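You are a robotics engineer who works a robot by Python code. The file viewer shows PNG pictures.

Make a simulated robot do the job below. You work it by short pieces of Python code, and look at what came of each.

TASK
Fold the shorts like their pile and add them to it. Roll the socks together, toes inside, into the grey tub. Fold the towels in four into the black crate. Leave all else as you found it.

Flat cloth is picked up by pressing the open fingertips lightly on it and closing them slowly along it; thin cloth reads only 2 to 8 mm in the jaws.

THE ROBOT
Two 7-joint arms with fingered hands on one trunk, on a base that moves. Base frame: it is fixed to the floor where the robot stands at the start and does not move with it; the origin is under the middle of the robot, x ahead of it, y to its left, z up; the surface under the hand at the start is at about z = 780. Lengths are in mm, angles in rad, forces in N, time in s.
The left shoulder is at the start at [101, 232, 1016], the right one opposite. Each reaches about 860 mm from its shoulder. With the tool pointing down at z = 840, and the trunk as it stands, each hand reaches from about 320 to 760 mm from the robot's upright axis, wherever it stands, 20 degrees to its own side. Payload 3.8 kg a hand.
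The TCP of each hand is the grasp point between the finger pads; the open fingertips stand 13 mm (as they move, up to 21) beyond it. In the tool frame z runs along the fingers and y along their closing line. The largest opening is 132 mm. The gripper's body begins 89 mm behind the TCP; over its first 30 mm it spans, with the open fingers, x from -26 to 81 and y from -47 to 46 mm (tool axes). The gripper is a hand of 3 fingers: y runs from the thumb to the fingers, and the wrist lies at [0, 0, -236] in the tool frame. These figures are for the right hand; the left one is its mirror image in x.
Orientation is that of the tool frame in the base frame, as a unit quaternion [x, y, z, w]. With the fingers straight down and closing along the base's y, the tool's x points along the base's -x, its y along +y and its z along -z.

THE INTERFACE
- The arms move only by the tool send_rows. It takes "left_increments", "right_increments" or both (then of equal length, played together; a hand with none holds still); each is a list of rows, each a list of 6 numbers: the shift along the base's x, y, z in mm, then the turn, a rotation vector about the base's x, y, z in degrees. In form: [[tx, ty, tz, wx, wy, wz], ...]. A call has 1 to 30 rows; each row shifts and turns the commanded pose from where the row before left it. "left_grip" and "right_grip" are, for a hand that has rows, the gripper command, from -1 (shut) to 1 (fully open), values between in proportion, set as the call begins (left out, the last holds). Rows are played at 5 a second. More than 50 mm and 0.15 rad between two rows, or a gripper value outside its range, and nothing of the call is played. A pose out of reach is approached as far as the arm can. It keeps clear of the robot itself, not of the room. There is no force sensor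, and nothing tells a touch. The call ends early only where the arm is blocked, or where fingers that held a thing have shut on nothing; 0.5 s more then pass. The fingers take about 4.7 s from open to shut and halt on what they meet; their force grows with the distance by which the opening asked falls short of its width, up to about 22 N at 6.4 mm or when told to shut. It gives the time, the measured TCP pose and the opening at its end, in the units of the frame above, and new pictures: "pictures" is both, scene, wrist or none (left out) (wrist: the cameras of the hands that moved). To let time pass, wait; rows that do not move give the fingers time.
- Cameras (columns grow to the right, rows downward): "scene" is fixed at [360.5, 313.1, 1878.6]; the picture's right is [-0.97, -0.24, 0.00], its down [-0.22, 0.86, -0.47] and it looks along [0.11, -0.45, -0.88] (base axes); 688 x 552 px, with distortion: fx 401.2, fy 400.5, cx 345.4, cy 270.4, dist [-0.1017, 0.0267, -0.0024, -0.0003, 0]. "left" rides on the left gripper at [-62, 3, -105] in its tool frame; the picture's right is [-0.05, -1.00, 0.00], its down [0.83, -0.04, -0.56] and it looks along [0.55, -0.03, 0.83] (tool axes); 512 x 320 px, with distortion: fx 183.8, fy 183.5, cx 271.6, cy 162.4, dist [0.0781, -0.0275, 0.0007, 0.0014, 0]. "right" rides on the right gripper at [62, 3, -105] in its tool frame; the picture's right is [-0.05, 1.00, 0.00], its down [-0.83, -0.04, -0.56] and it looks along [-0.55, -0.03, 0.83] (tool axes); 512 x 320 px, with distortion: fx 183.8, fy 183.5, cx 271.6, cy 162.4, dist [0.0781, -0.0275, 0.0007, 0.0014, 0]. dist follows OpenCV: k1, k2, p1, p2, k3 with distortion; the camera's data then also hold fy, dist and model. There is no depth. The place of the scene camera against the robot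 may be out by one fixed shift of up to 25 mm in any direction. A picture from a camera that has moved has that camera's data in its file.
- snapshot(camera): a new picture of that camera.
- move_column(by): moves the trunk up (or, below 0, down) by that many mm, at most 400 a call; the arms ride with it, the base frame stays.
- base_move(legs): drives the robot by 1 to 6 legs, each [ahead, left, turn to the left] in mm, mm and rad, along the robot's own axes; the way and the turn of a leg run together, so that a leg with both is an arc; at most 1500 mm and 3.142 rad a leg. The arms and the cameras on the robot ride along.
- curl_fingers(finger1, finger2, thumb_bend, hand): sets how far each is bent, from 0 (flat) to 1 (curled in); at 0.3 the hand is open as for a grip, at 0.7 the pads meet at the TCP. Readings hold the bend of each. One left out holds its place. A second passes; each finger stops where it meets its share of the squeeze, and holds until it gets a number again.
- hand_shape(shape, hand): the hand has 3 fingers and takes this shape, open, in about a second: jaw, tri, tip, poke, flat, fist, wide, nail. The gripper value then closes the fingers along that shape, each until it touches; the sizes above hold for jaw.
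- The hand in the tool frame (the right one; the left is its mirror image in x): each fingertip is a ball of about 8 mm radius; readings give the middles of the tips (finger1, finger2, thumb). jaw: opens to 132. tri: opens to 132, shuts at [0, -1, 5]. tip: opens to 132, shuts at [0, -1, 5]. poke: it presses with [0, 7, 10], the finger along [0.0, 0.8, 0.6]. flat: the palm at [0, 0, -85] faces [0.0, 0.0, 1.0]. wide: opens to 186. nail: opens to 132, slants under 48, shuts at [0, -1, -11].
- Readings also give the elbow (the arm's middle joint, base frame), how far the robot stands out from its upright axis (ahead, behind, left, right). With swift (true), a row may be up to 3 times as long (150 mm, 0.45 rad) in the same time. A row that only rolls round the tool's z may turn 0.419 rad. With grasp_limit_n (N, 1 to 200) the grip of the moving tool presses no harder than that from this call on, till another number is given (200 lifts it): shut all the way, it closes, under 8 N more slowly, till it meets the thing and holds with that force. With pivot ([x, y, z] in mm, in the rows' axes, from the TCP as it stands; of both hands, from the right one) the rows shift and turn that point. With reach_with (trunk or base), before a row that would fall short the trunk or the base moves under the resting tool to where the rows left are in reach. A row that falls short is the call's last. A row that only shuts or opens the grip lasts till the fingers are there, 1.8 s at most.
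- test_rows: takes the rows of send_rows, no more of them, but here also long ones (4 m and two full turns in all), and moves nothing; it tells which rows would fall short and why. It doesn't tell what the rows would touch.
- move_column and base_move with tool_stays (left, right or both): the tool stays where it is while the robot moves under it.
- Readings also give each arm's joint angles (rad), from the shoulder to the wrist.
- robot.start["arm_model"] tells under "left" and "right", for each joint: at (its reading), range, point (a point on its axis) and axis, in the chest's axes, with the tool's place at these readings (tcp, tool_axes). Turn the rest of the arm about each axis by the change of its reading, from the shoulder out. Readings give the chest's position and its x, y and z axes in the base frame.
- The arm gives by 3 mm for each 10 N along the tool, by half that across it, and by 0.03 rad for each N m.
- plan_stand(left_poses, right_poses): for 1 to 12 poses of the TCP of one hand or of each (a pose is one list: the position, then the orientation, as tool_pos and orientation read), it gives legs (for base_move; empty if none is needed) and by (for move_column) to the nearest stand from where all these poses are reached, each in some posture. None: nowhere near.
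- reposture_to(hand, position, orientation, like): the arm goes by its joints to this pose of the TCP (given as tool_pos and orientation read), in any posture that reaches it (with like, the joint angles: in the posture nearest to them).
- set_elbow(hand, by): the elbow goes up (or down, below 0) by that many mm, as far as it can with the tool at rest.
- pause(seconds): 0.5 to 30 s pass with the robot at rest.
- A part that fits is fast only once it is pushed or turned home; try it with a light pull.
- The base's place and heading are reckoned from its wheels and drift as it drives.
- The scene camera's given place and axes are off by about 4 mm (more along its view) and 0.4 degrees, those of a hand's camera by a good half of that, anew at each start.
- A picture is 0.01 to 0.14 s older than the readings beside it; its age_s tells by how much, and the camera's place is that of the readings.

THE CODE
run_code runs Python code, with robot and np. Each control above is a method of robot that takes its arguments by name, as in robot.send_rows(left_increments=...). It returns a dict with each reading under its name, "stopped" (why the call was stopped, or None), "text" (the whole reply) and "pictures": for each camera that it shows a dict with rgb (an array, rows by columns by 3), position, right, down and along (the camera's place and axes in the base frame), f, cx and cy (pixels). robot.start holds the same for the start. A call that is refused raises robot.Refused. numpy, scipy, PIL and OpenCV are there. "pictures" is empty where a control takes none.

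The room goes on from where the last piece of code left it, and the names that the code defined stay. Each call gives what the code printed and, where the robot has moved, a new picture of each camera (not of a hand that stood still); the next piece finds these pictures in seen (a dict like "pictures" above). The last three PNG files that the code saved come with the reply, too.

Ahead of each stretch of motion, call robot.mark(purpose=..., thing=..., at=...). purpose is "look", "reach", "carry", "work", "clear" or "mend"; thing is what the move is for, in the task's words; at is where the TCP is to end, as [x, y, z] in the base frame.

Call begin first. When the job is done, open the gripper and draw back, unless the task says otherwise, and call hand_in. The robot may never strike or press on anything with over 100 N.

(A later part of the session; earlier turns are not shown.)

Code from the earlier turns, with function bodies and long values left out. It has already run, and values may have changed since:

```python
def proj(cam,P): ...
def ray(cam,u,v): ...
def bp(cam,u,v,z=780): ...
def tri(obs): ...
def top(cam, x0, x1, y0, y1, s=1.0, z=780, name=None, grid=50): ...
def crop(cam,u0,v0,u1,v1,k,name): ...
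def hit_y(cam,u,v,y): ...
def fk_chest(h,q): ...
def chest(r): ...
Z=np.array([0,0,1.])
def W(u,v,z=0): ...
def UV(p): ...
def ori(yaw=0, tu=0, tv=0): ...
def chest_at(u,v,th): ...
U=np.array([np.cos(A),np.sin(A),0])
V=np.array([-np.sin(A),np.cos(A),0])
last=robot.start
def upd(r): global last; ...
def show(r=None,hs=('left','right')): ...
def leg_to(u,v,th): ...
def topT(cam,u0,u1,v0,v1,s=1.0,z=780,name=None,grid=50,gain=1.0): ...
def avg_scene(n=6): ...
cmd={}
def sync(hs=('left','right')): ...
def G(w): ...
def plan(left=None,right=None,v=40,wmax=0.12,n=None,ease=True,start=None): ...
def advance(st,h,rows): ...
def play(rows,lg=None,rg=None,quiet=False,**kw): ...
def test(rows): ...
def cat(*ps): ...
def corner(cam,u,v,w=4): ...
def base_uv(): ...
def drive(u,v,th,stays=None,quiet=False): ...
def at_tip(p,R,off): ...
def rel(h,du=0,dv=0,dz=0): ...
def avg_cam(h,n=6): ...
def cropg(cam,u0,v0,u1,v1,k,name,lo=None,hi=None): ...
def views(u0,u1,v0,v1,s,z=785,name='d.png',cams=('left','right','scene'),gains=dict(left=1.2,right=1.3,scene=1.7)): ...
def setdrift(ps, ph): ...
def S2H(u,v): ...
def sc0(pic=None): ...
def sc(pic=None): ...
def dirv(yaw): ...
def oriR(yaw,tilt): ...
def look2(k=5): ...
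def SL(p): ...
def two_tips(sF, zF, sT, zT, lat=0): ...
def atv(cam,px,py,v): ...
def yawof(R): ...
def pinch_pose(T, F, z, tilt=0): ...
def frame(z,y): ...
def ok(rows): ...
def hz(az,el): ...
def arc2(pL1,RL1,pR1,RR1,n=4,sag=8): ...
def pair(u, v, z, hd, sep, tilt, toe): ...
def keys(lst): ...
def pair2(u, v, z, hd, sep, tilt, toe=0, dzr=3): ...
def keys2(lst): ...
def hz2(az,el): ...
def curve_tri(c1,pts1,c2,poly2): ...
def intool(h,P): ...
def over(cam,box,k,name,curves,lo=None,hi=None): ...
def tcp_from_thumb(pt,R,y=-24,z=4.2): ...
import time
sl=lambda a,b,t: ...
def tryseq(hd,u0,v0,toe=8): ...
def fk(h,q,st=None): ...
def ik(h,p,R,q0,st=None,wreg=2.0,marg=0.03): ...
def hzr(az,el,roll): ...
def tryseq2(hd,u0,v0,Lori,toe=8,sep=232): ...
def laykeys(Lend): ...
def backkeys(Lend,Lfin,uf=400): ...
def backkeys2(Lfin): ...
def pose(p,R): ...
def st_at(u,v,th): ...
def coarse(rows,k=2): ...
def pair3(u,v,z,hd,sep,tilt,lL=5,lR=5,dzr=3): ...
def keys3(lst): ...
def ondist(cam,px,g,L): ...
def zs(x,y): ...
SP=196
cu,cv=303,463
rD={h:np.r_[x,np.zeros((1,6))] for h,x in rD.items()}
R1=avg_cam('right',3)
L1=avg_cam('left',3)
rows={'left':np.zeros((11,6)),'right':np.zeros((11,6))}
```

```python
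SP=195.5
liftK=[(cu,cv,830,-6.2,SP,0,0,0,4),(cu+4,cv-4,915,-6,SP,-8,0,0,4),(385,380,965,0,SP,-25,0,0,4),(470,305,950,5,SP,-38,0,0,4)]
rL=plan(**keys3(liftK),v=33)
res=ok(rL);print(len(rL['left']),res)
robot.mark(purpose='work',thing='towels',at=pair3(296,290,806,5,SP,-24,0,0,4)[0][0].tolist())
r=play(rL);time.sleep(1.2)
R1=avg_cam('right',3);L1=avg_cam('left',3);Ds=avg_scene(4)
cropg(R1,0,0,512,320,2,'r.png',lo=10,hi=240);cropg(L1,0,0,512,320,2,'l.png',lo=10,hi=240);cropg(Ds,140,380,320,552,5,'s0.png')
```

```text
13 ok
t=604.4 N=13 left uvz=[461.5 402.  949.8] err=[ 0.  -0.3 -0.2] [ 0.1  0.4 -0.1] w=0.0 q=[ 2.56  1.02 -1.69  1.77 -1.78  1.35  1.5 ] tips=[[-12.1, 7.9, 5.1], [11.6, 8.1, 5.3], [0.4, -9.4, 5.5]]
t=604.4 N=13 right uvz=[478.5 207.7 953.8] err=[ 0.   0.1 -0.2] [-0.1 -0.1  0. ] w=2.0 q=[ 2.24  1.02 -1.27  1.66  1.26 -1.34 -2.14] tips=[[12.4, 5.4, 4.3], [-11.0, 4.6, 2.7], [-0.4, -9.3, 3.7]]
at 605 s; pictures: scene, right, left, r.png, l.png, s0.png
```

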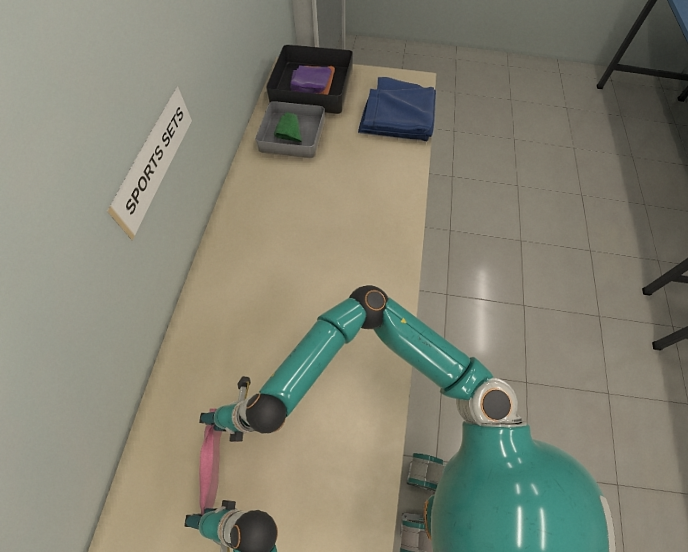

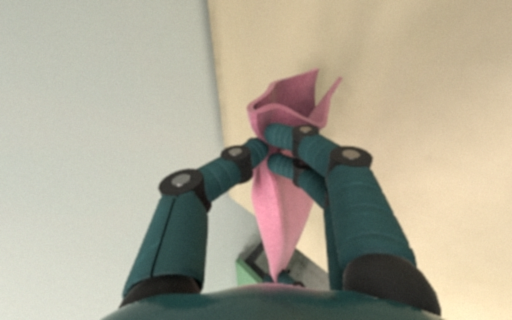

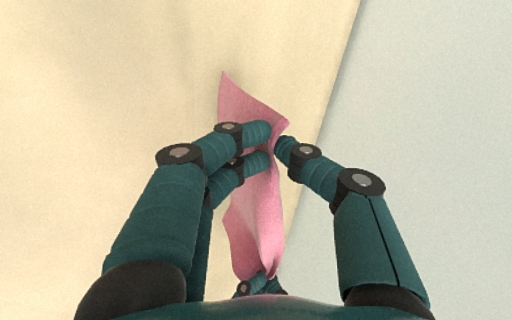

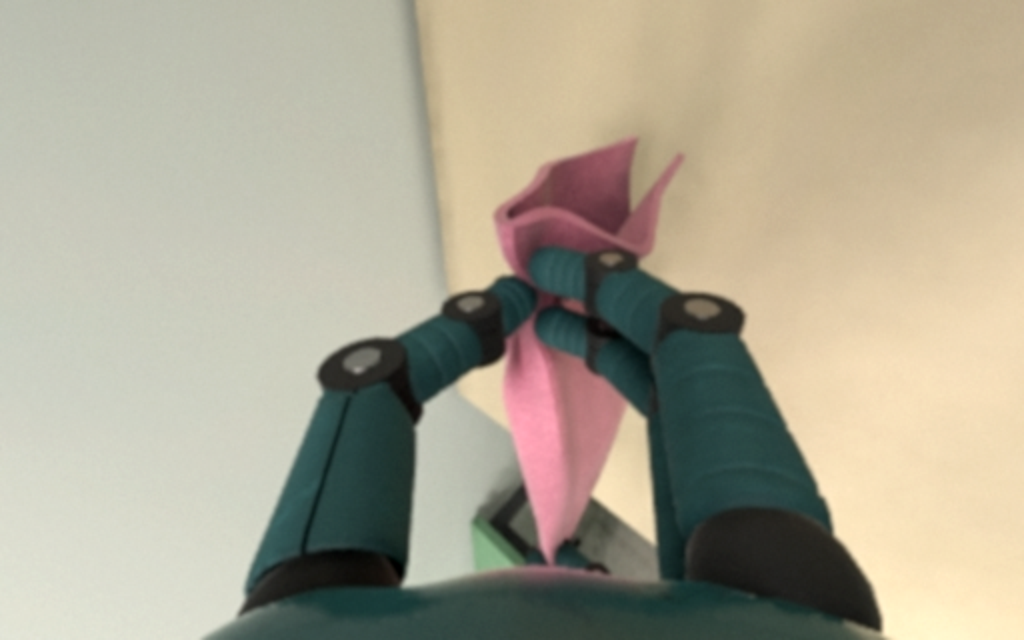

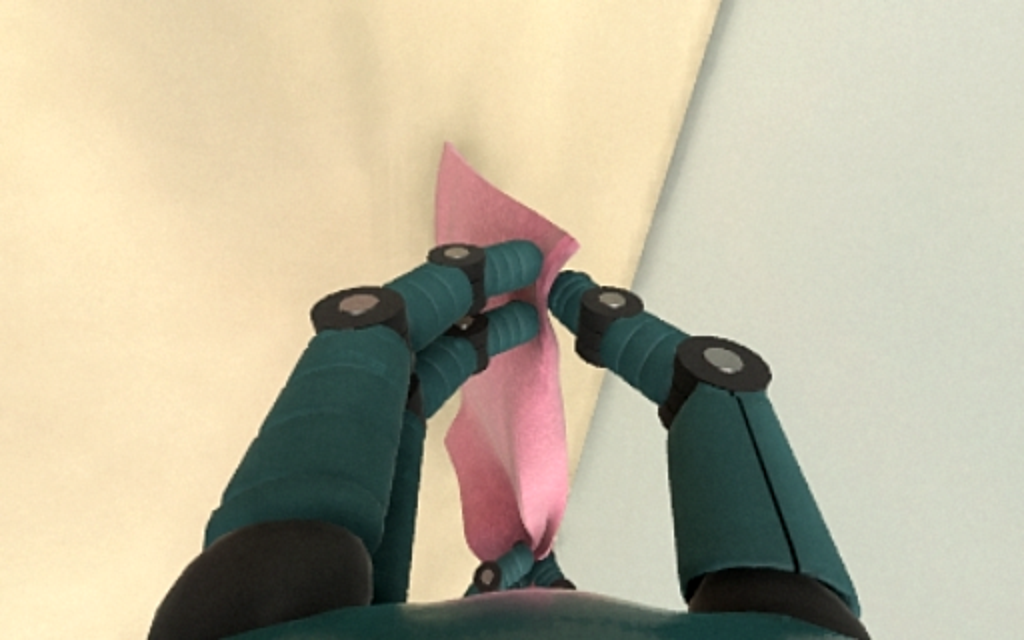

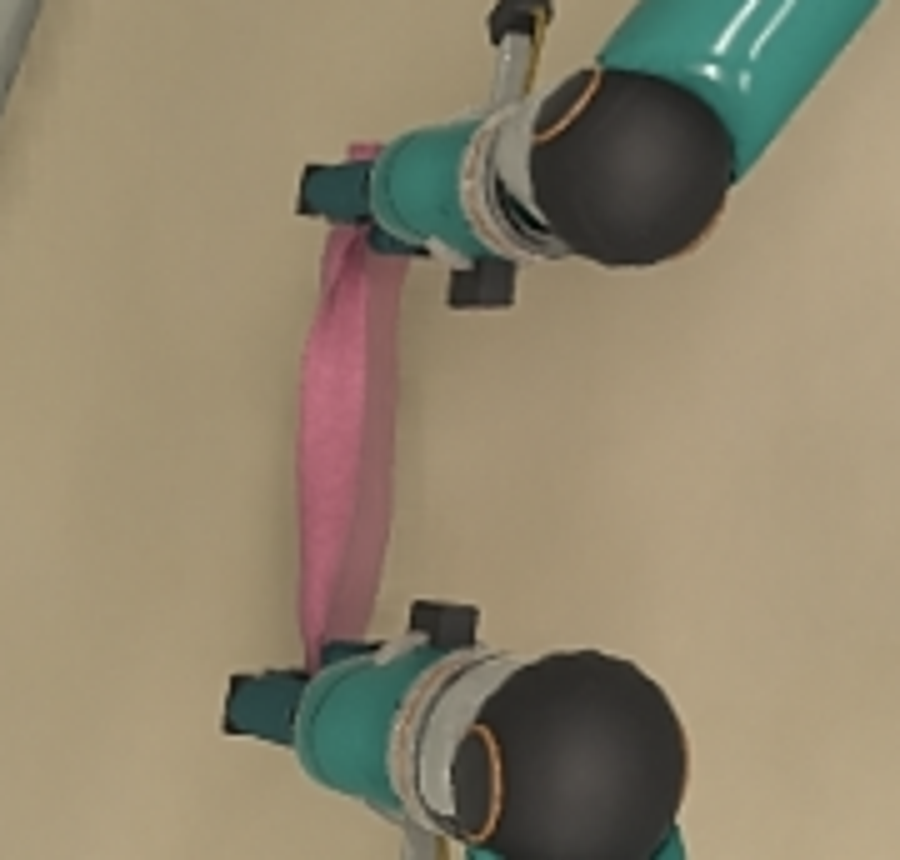

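```python
R1=avg_cam('right',10);L1=avg_cam('left',6)
cropg(R1,225,55,365,215,6,'r.png',lo=30,hi=220);cropg(L1,190,170,320,310,7,'l.png',lo=30,hi=240)
g=np.array(last['right_tool_pos']);print([ondist(R1,p,g,L) for p,L in [((341,77),143),((318,69),140)]])
g=np.array(last['left_tool_pos']);print([ondist(L1,p,g,L) for p,L in [((223,71),146)]])
print(UV(tri([(R1,341,77),(L1,222.5,221)])[0]).round(),tri([(R1,341,77),(L1,222.5,221)])[1])
```

```text
[array([493., 187., 813.]), array([517., 180., 822.])]
[array([494., 433., 811.])]
[492. 187. 811.] [2.3, 2.3]
at 605 s; pictures: r.png, l.png
```

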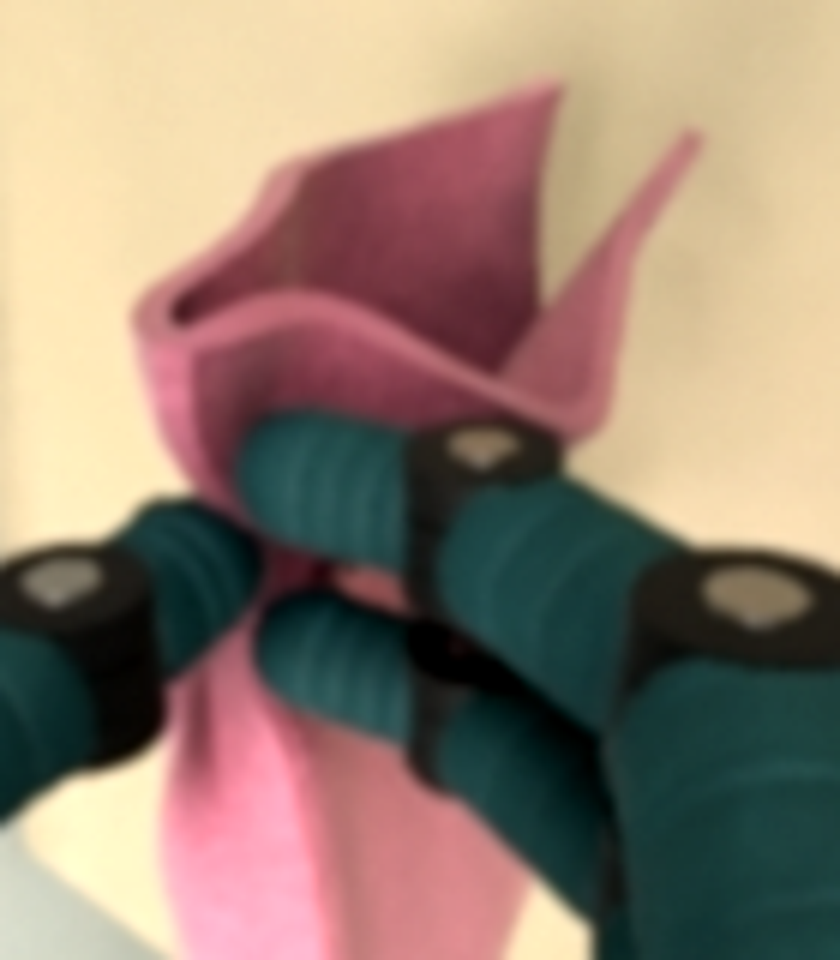

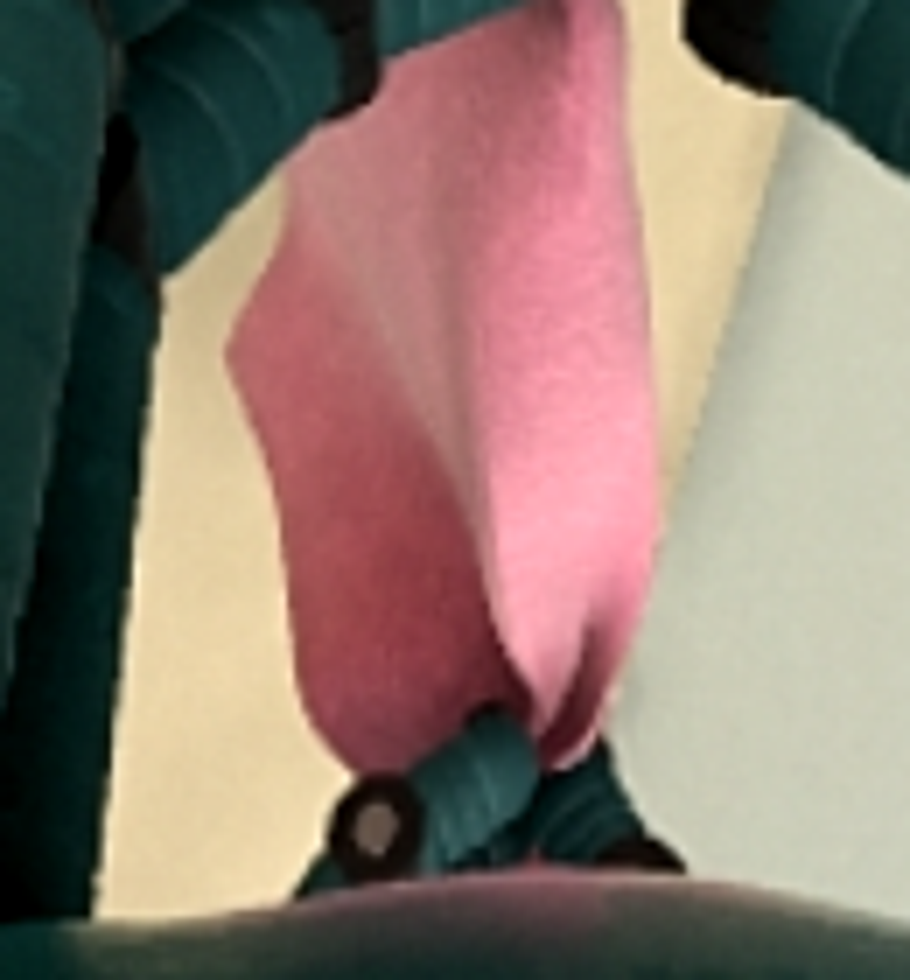

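```python
layK=[(470,305,923,5,SP,-40,0,0,4),(430,301.5,912,5,SP,-41,0,0,4),(385,297.5,886,5,SP,-39,0,0,4),(342,294,848,5,SP,-36,0,0,4),(312,291.5,820,5,SP,-33,0,0,4),(294,290,808,5,SP,-31,0,0,4)]
rY=plan(**keys3(layK),v=28)
res=ok(rY);print(len(rY['left']),res)
r=play(rY);time.sleep(.3)
R1=avg_cam('right',3);L1=avg_cam('left',3);Ds=avg_scene(4)
cropg(R1,0,0,512,320,2,'r.png',lo=10,hi=240);cropg(L1,0,0,512,320,2,'l.png',lo=10,hi=240);cropg(Ds,200,380,380,552,5,'s0.png')
```

```text
11 ok
t=608.0 N=11 left uvz=[285.8 387.6 808.4] err=[0.3 0.2 0.4] [-0.  -0.  -0.3] w=0.0 q=[ 2.44  0.92 -1.75  2.33 -1.93  1.43  2.16] tips=[[-12.1, 7.9, 5.1], [11.6, 8.1, 5.3], [0.4, -9.4, 5.5]]
t=608.0 N=11 right uvz=[302.4 193.2 812. ] err=[-0.1  0.5  0. ] [ 0.   0.1 -0. ] w=2.0 q=[ 2.02  1.22 -1.35  2.35  1.09 -1.39 -1.66] tips=[[12.4, 5.4, 4.3], [-11.0, 4.6, 2.7], [-0.4, -9.3, 3.7]]
at 608 s; pictures: scene, right, left, r.png, l.png, s0.png
```

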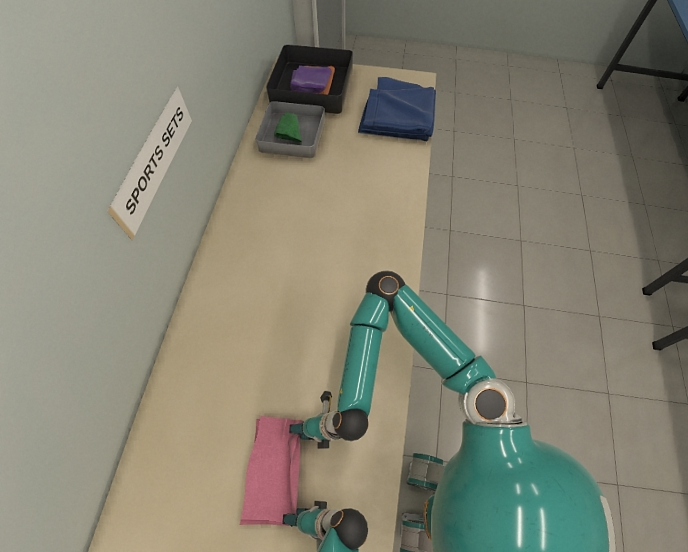

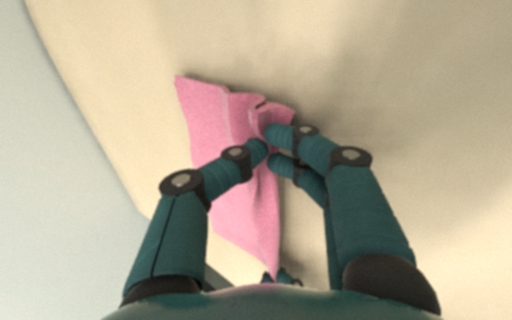

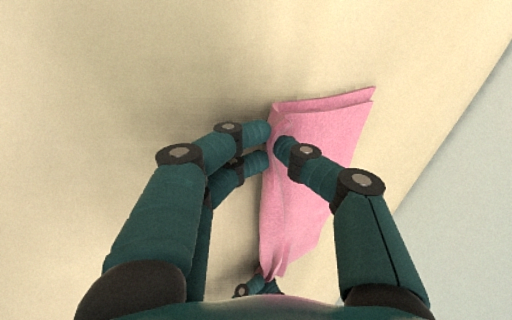

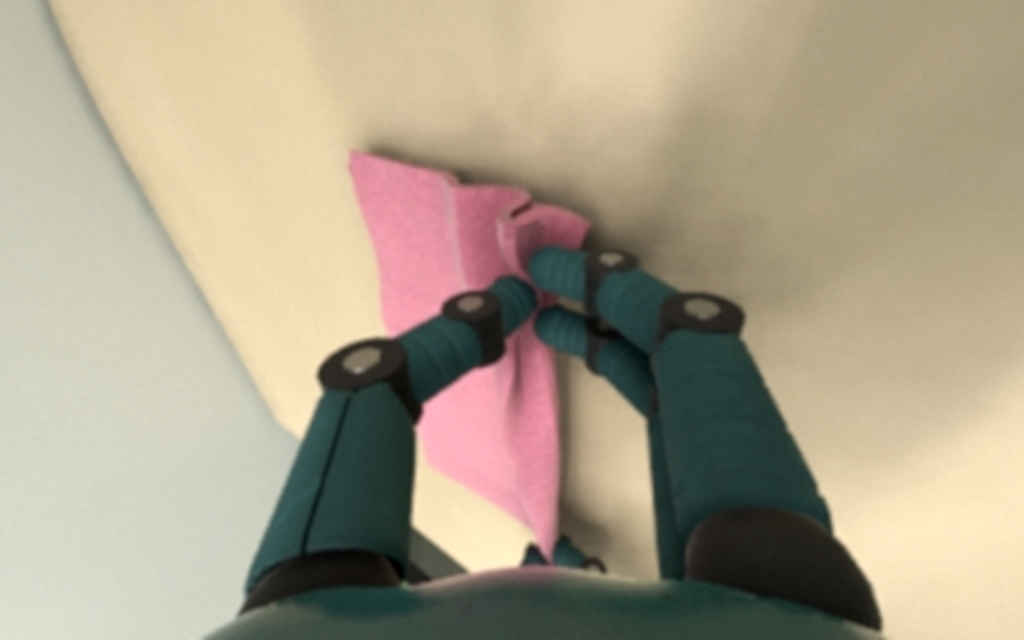

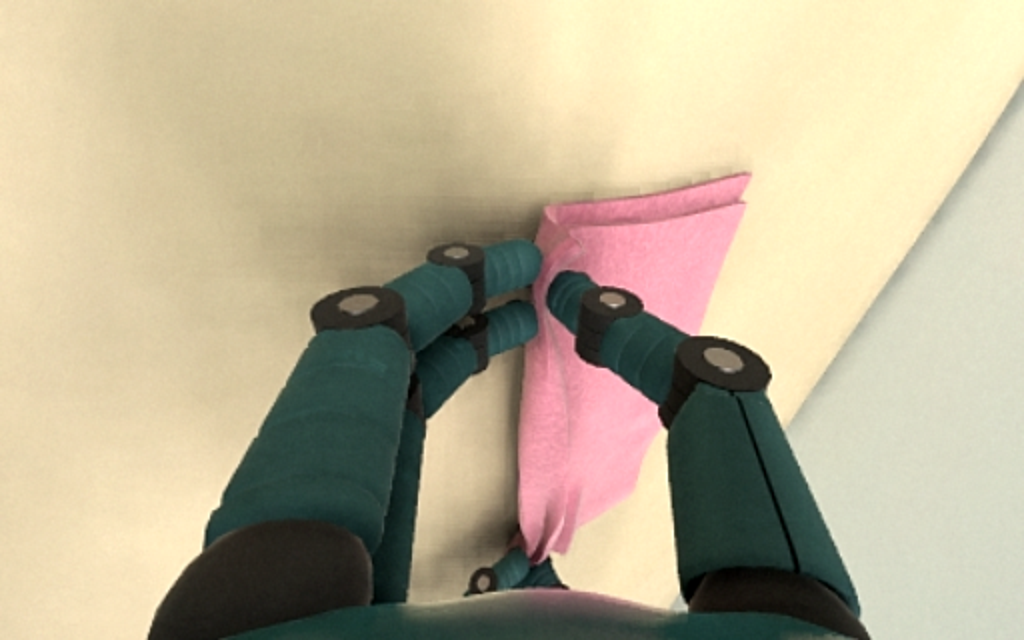

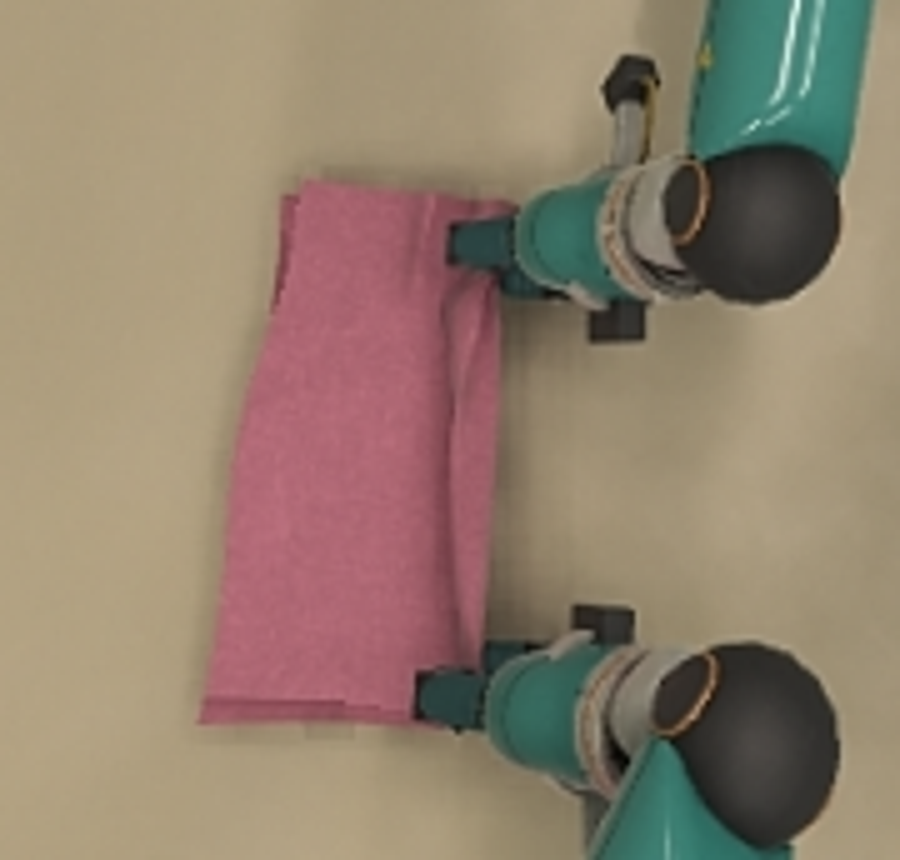

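```python
pL,RL=cmd['left'];pR,RR=cmd['right']
r1=plan(left=[(pL-7*U-1*V-2*Z,RL)],right=[(pR-13*U-1*V-3*Z,RR)],n=2,ease=False)
play(r1,quiet=True)
robot.mark(purpose='reach',thing='towels',at=W(392,293,793).tolist())
pL,RL=cmd['left'];pR,RR=cmd['right']
kk=keys3([(290,290,872,3,SP,-18,0,0,4),(325,290,900,-38,165,-5,2,4,4),(347,290,885,-86,100,0,3,7,4)])
kk['left']=[(pL-2*U+2*Z,RL),(pL-6*U+24*Z,RL)]+kk['left'];kk['right']=[(pR-2*U+2*Z,RR),(pR-6*U+24*Z,RR)]+kk['right']
rS=plan(**kk,v=32,wmax=.14)
rS={h:np.r_[np.zeros((3,6)),x] for h,x in rS.items()}
res=ok(rS);print(len(rS['left']),res)
if res=='ok':
    r=play(rS,lg=40,rg=40);time.sleep(.3)
    R1=avg_cam('right',4);L1=avg_cam('left',4);Ds=avg_scene(4)
    cropg(R1,0,0,512,320,2,'r.png',lo=10,hi=240);cropg(L1,0,0,512,320,2,'l.png',lo=10,hi=240)
```

```text
19 ok
t=613.7 N=19 left uvz=[396.9 293.4 885.3] err=[-0.  -0.1  0.3] [-0.2  0.1  0. ] w=40.7 q=[ 2.35  0.61 -1.44  1.11 -1.26  1.65 -0.39] tips=[[-12.1, 27.6, 5.7], [12.2, 27.6, 4.7], [0.8, -29.0, 4.6]]
t=613.7 N=19 right uvz=[297.4 286.5 889.2] err=[ 0.3 -0.   0.2] [-0.2  0.2 -0.2] w=40.0 q=[ 2.33  0.88 -1.35  1.83  1.76 -1.56 -0.27] tips=[[12.2, 27.8, 5.3], [-11.9, 27.9, 5.4], [-0.2, -29.2, 4.0]]
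at 614 s; pictures: scene, right, left, r.png, l.png
```

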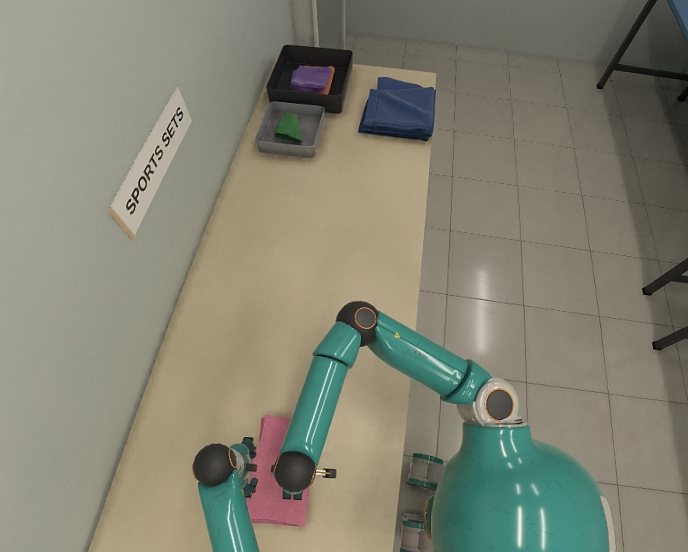

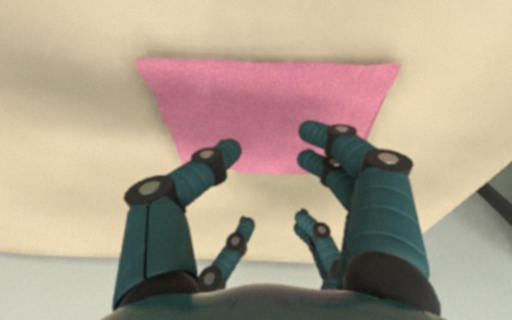

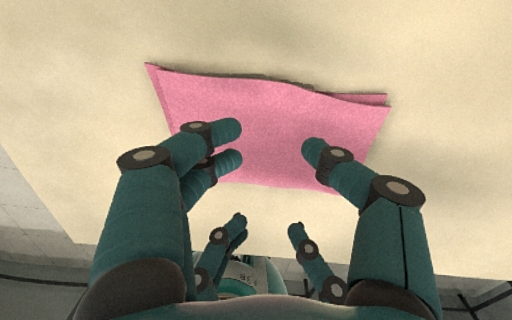

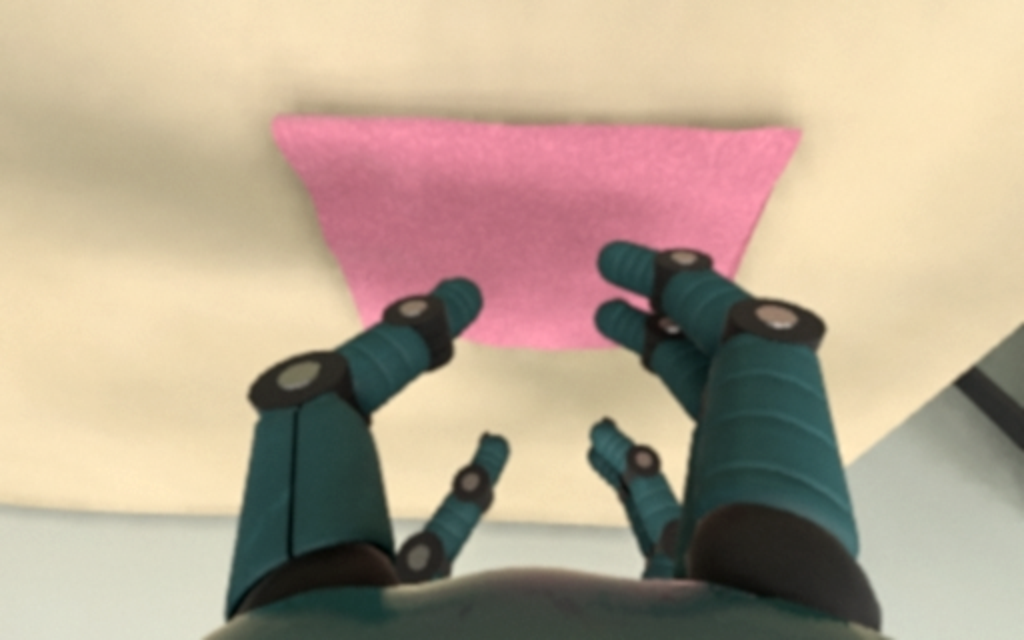

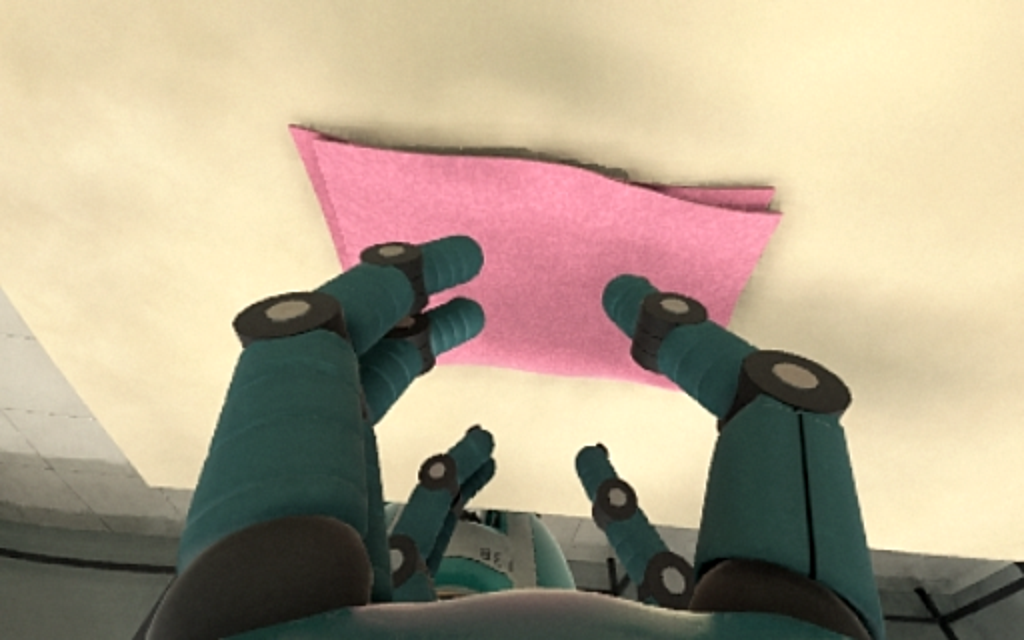

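```python
a=[UV(bp(R1,*p,z)) for p,z in [((136,62),790),((400.5,65),788),((268,62),788)]]
b=[UV(bp(L1,*p,z)) for p,z in [((144.5,62.5),785),((387,93.5),785),((157,69),789),((391,107),789),((275,81),789)]]
print(np.round(a));print(np.round(b))
M1=(a[0]+a[1])/2;M2=(b[0]+b[1]+b[2]+b[3])/4;print(M1,M2,np.degrees(np.arctan2(M2[1]-M1[1],M2[0]-M1[0])),np.linalg.norm(a[0]-a[1]),np.linalg.norm(b[0]-b[1]),np.linalg.norm(b[2]-b[3]))
print('edge dirs',np.degrees(np.arctan2(*(a[1]-a[0])[[1,0]]))-90,np.degrees(np.arctan2(*(b[0]-b[1])[[1,0]]))-90)
```

```text
[[270. 161. 790.]
 [269. 408. 788.]
 [266. 283. 788.]]
[[418. 417. 785.]
 [419. 175. 785.]
 [415. 405. 789.]
 [407. 166. 789.]
 [419. 292. 789.]]
[269.37 284.73 789.  ] [414.43 290.63 787.  ] 2.3317137103579473 247.12998723137912 242.14023653533502 238.71685993800193
edge dirs 0.07524856774327304 0.19230800927067548
at 614 s; pictures: none, as the robot has not moved
```

```python
HD=-88.3;S2=92;c2=(342.5,285.3)
rD=plan(**keys3([(*c2,816,HD,S2,0,3,7,3.5),(*c2,793,HD,S2,0,3,7,3.5)]),v=22)
rD={h:np.r_[x,np.zeros((1,6))] for h,x in rD.items()}
res=ok(rD);print(len(rD['left']),res)
if res=='ok':
    r=play(rD)
    R1=avg_cam('right',3);L1=avg_cam('left',3)
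```

```text
7 ok
t=615.6 N=7 left uvz=[388.4 287.2 795.2] err=[-0.   0.6  2.2] [ 0.3 -0.1  0. ] w=40.9 q=[ 2.22  0.59 -1.49  1.2  -1.35  1.51 -0.37] tips=[[-12.0, 27.3, 4.1], [12.2, 27.6, 4.7], [0.8, -29.0, 4.6]]
t=615.6 N=7 right uvz=[296.7 285.3 800.1] err=[0.2 1.3 3.6] [ 0.3 -0.1  0.2] w=38.7 q=[ 2.2   0.86 -1.44  1.9   1.59 -1.43 -0.18] tips=[[12.5, 27.3, 5.0], [-11.1, 26.7, 5.6], [-0.2, -29.2, 4.0]]
at 616 s; pictures: scene, right, left
```

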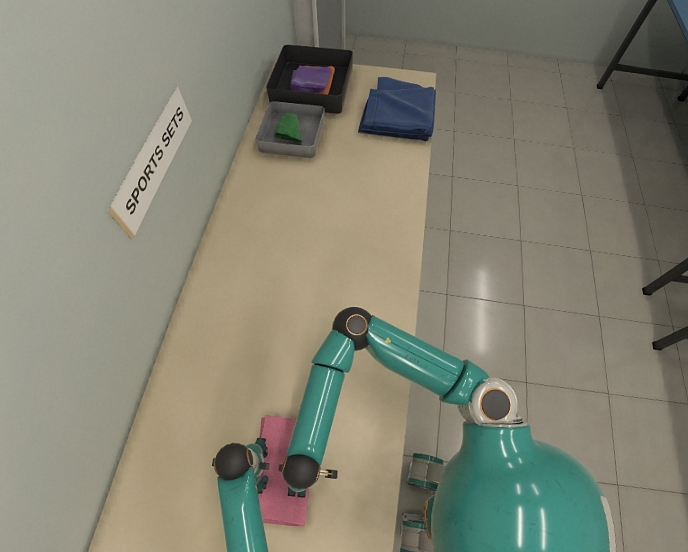

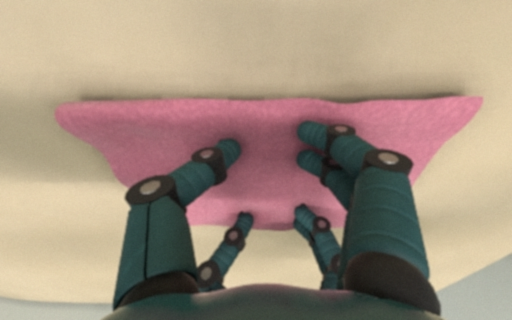

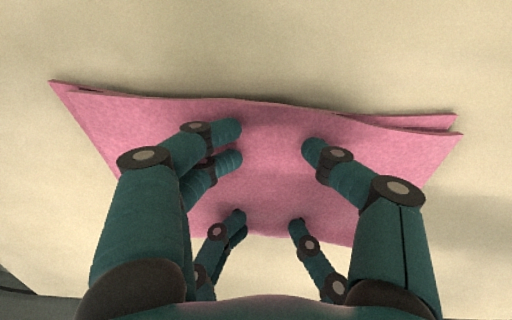

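```python
rows={'left':np.zeros((11,6)),'right':np.zeros((11,6))}
rows['left'][0,2]=-0.5;rows['right'][0,2]=0.6
r=play(rows,lg=0,rg=0)
L1=avg_cam('left',3);R1=avg_cam('right',3)
cropg(R1,0,0,512,320,2,'r.png',lo=10,hi=220);cropg(L1,0,0,512,320,2,'l.png',lo=10,hi=220)
```

```text
t=619.9 N=11 left uvz=[387.3 287.3 795.8] err=[-1.1  0.7  3.3] [ 0.3  0.  -0.1] w=0.0 q=[ 2.22  0.59 -1.49  1.2  -1.35  1.51 -0.37] tips=[[-11.5, 6.8, 5.0], [12.4, 6.2, 5.8], [-0.3, -12.4, 5.3]]
t=619.9 N=11 right uvz=[297.1 285.1 800.6] err=[0.5 1.2 3.5] [ 0.2 -0.3  0.2] w=2.6 q=[ 2.2   0.86 -1.44  1.9   1.59 -1.43 -0.18] tips=[[12.1, 6.8, 3.5], [-12.1, 5.6, 6.0], [-0.1, -10.3, 2.2]]
at 620 s; pictures: scene, right, left, r.png, l.png
```

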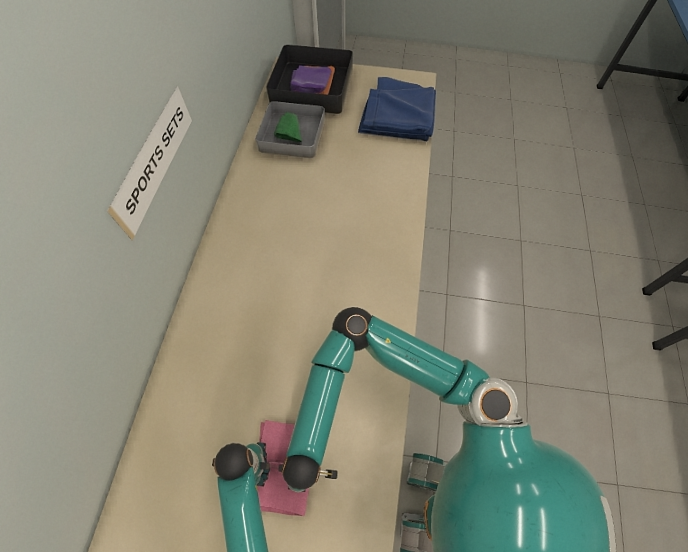

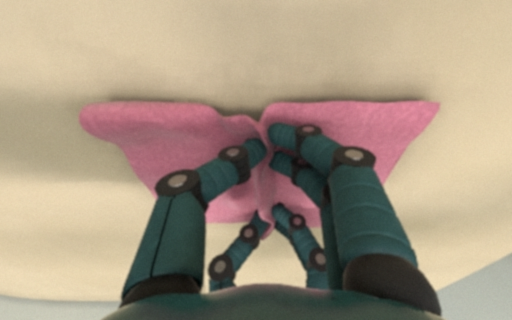

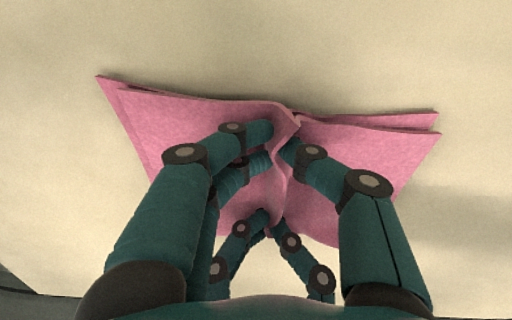

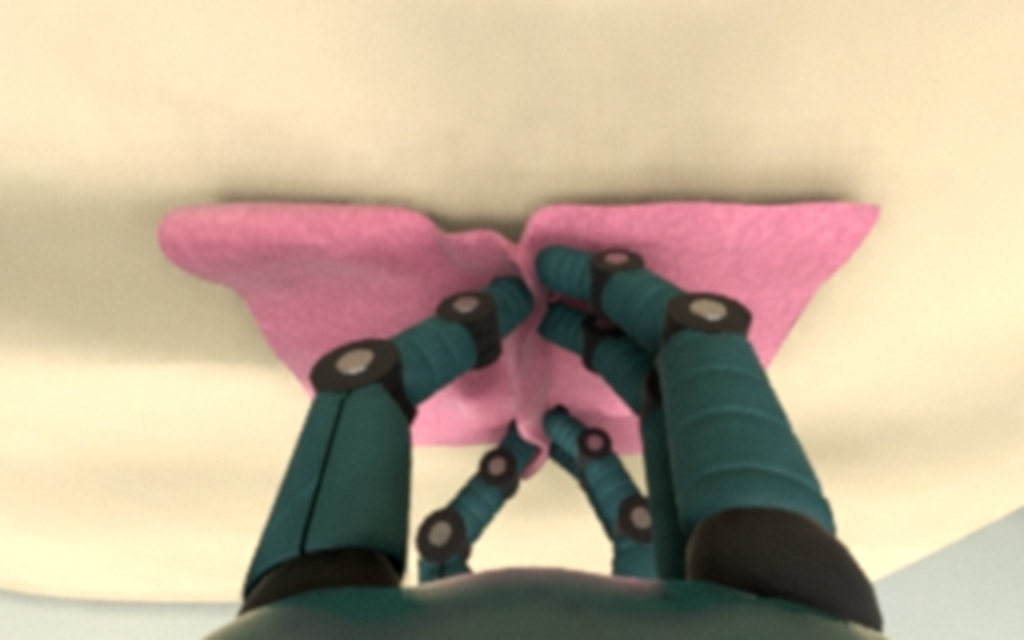

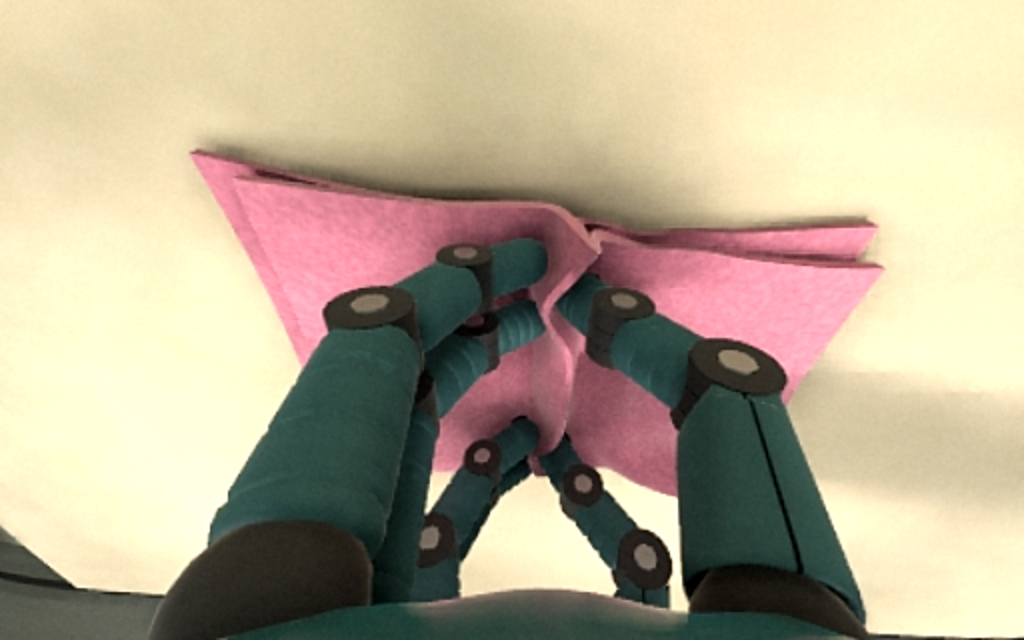

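```python
S2=90.5
robot.mark(purpose='carry',thing='towels',at=W(440,-1140,860).tolist())
rL=plan(**keys3([(342.3,286,825,HD,S2,0,3,7,4),(343,284,925,HD+2,S2,-2,3,7,4)]),v=25)
r=play(rL);time.sleep(.3)
L1=avg_cam('left',3);R1=avg_cam('right',3)
cropg(R1,0,0,512,320,2,'r.png',lo=10,hi=220);cropg(L1,0,0,512,320,2,'l.png',lo=10,hi=220)
```

```text
t=621.7 N=7 left uvz=[387.7 287.4 925.5] err=[-0.5  0.5  0.5] [ 0.  -0.1 -0.2] w=0.0 q=[ 2.41  0.63 -1.42  1.11 -1.22  1.68 -0.38] tips=[[-11.5, 6.8, 5.0], [12.2, 4.8, 5.9], [0.1, -12.4, 3.8]]
t=621.7 N=7 right uvz=[297.5 281.5 930. ] err=[-0.4  0.4  1. ] [ 0.1 -0.1 -0.1] w=2.6 q=[ 2.41  0.88 -1.33  1.78  1.82 -1.64 -0.29] tips=[[11.8, 6.3, 3.3], [-11.5, 4.5, 5.5], [-0.1, -10.3, 2.2]]
at 623 s; pictures: scene, right, left, r.png, l.png
```

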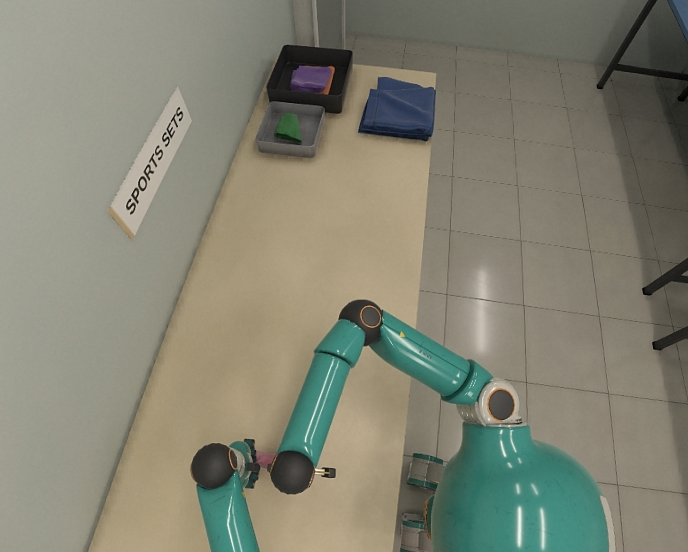

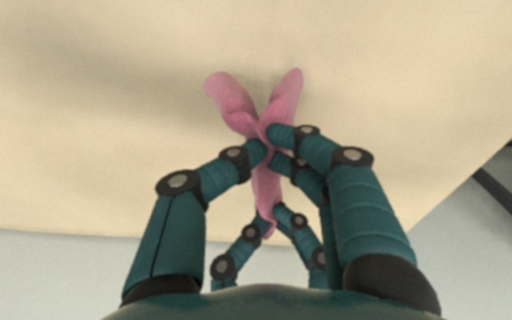

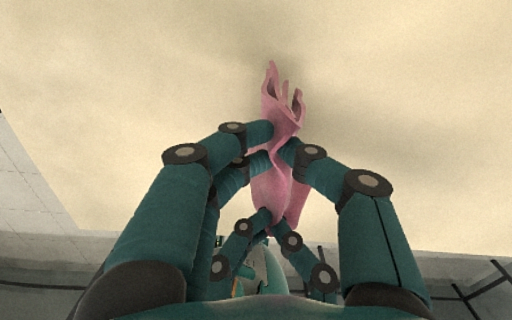

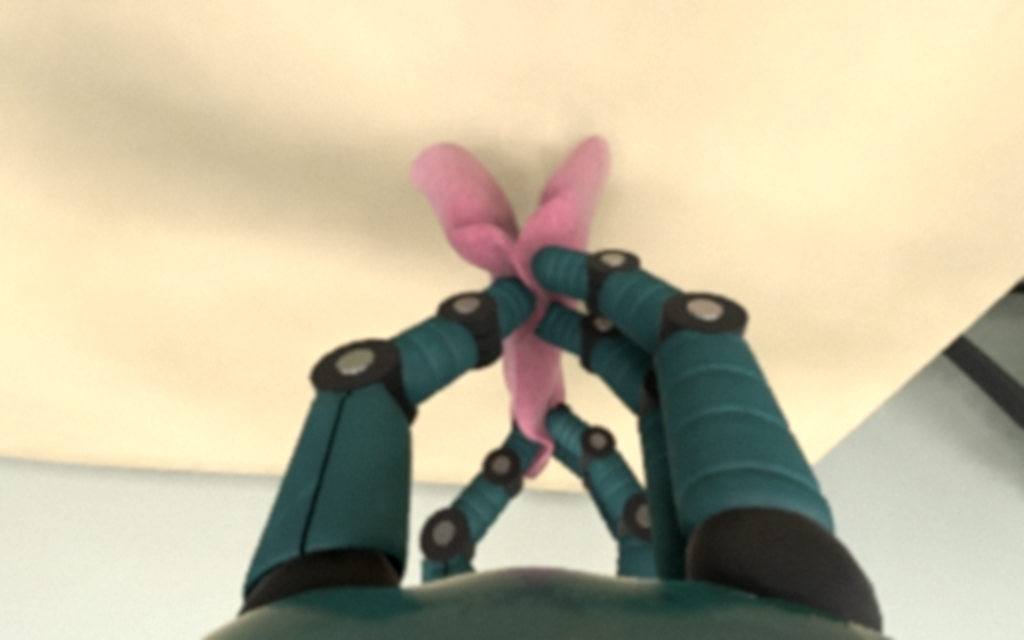

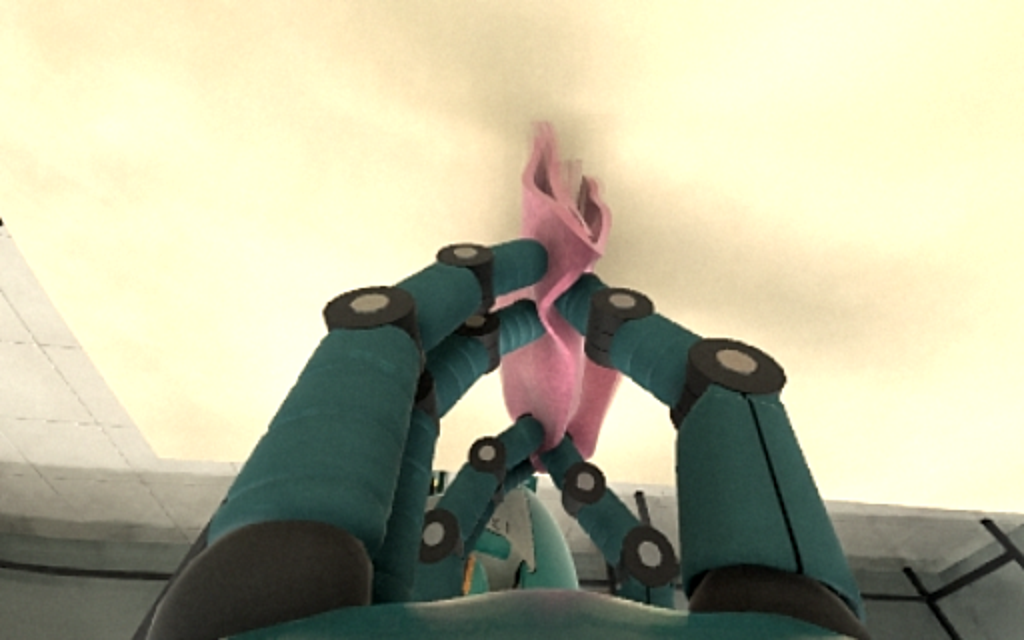

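```python
rT=plan(**keys3([(375,272,985,-60,S2,-12,4,7,4),(435,252,1025,-25,S2,-28,6,6,3.5),(490,241,1035,-4,S2,-40,6,6,3)]),v=32,wmax=.125)
res=ok(rT);print(len(rT['left']),res)
if res=='ok':
    r=play(rT)
    r=drive(-226,-1005,-5)
    time.sleep(1)
    Ds=avg_scene(6);L1=avg_cam('left',3);R1=avg_cam('right',3)
    cropg(R1,0,0,512,320,2,'r.png',lo=0,hi=220);cropg(L1,0,0,512,320,2,'l.png',lo=0,hi=220);cropg(Ds,250,0,370,120,8,'s0.png',lo=10,hi=200)
```

```text
15 ok
t=628.6 N=15 left uvz=[ 493.2  286.3 1034.9] err=[ 0.1  0.2 -0.1] [-0.2 -0.2 -0.1] w=0.0 q=[ 2.62  0.78 -1.58  1.37 -1.66  1.26  1.19] tips=[[-11.6, 5.3, 4.3], [11.9, 4.2, 5.1], [-0.8, -11.0, 3.9]]
t=628.6 N=15 right uvz=[ 487.1  196.7 1038.6] err=[0.2 0.8 0.6] [ 0.  -0.1 -0.1] w=2.2 q=[ 2.41  1.04 -1.3   1.53  1.38 -1.36 -2.13] tips=[[12.0, 5.1, 4.4], [-11.3, 3.5, 4.5], [-0.1, -10.3, 2.2]]
t 645.1 stopped stopped in leg 1: the robot was blocked (the scanner: something stands in the base's way); the commanded pose is now the measured one base [ -201.9 -1033.9    -2.9] chest z 1004.5
   left [  476.7 -1071.3  1034.8] 0.0 [ 2.62  0.78 -1.58  1.37 -1.66  1.26  1.19]
   right [  474.6 -1161.2  1038.4] 2.2 [ 2.41  1.04 -1.3   1.53  1.38 -1.36 -2.13]
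at 645 s; pictures: scene, right, left, r.png, l.png, s0.png
```

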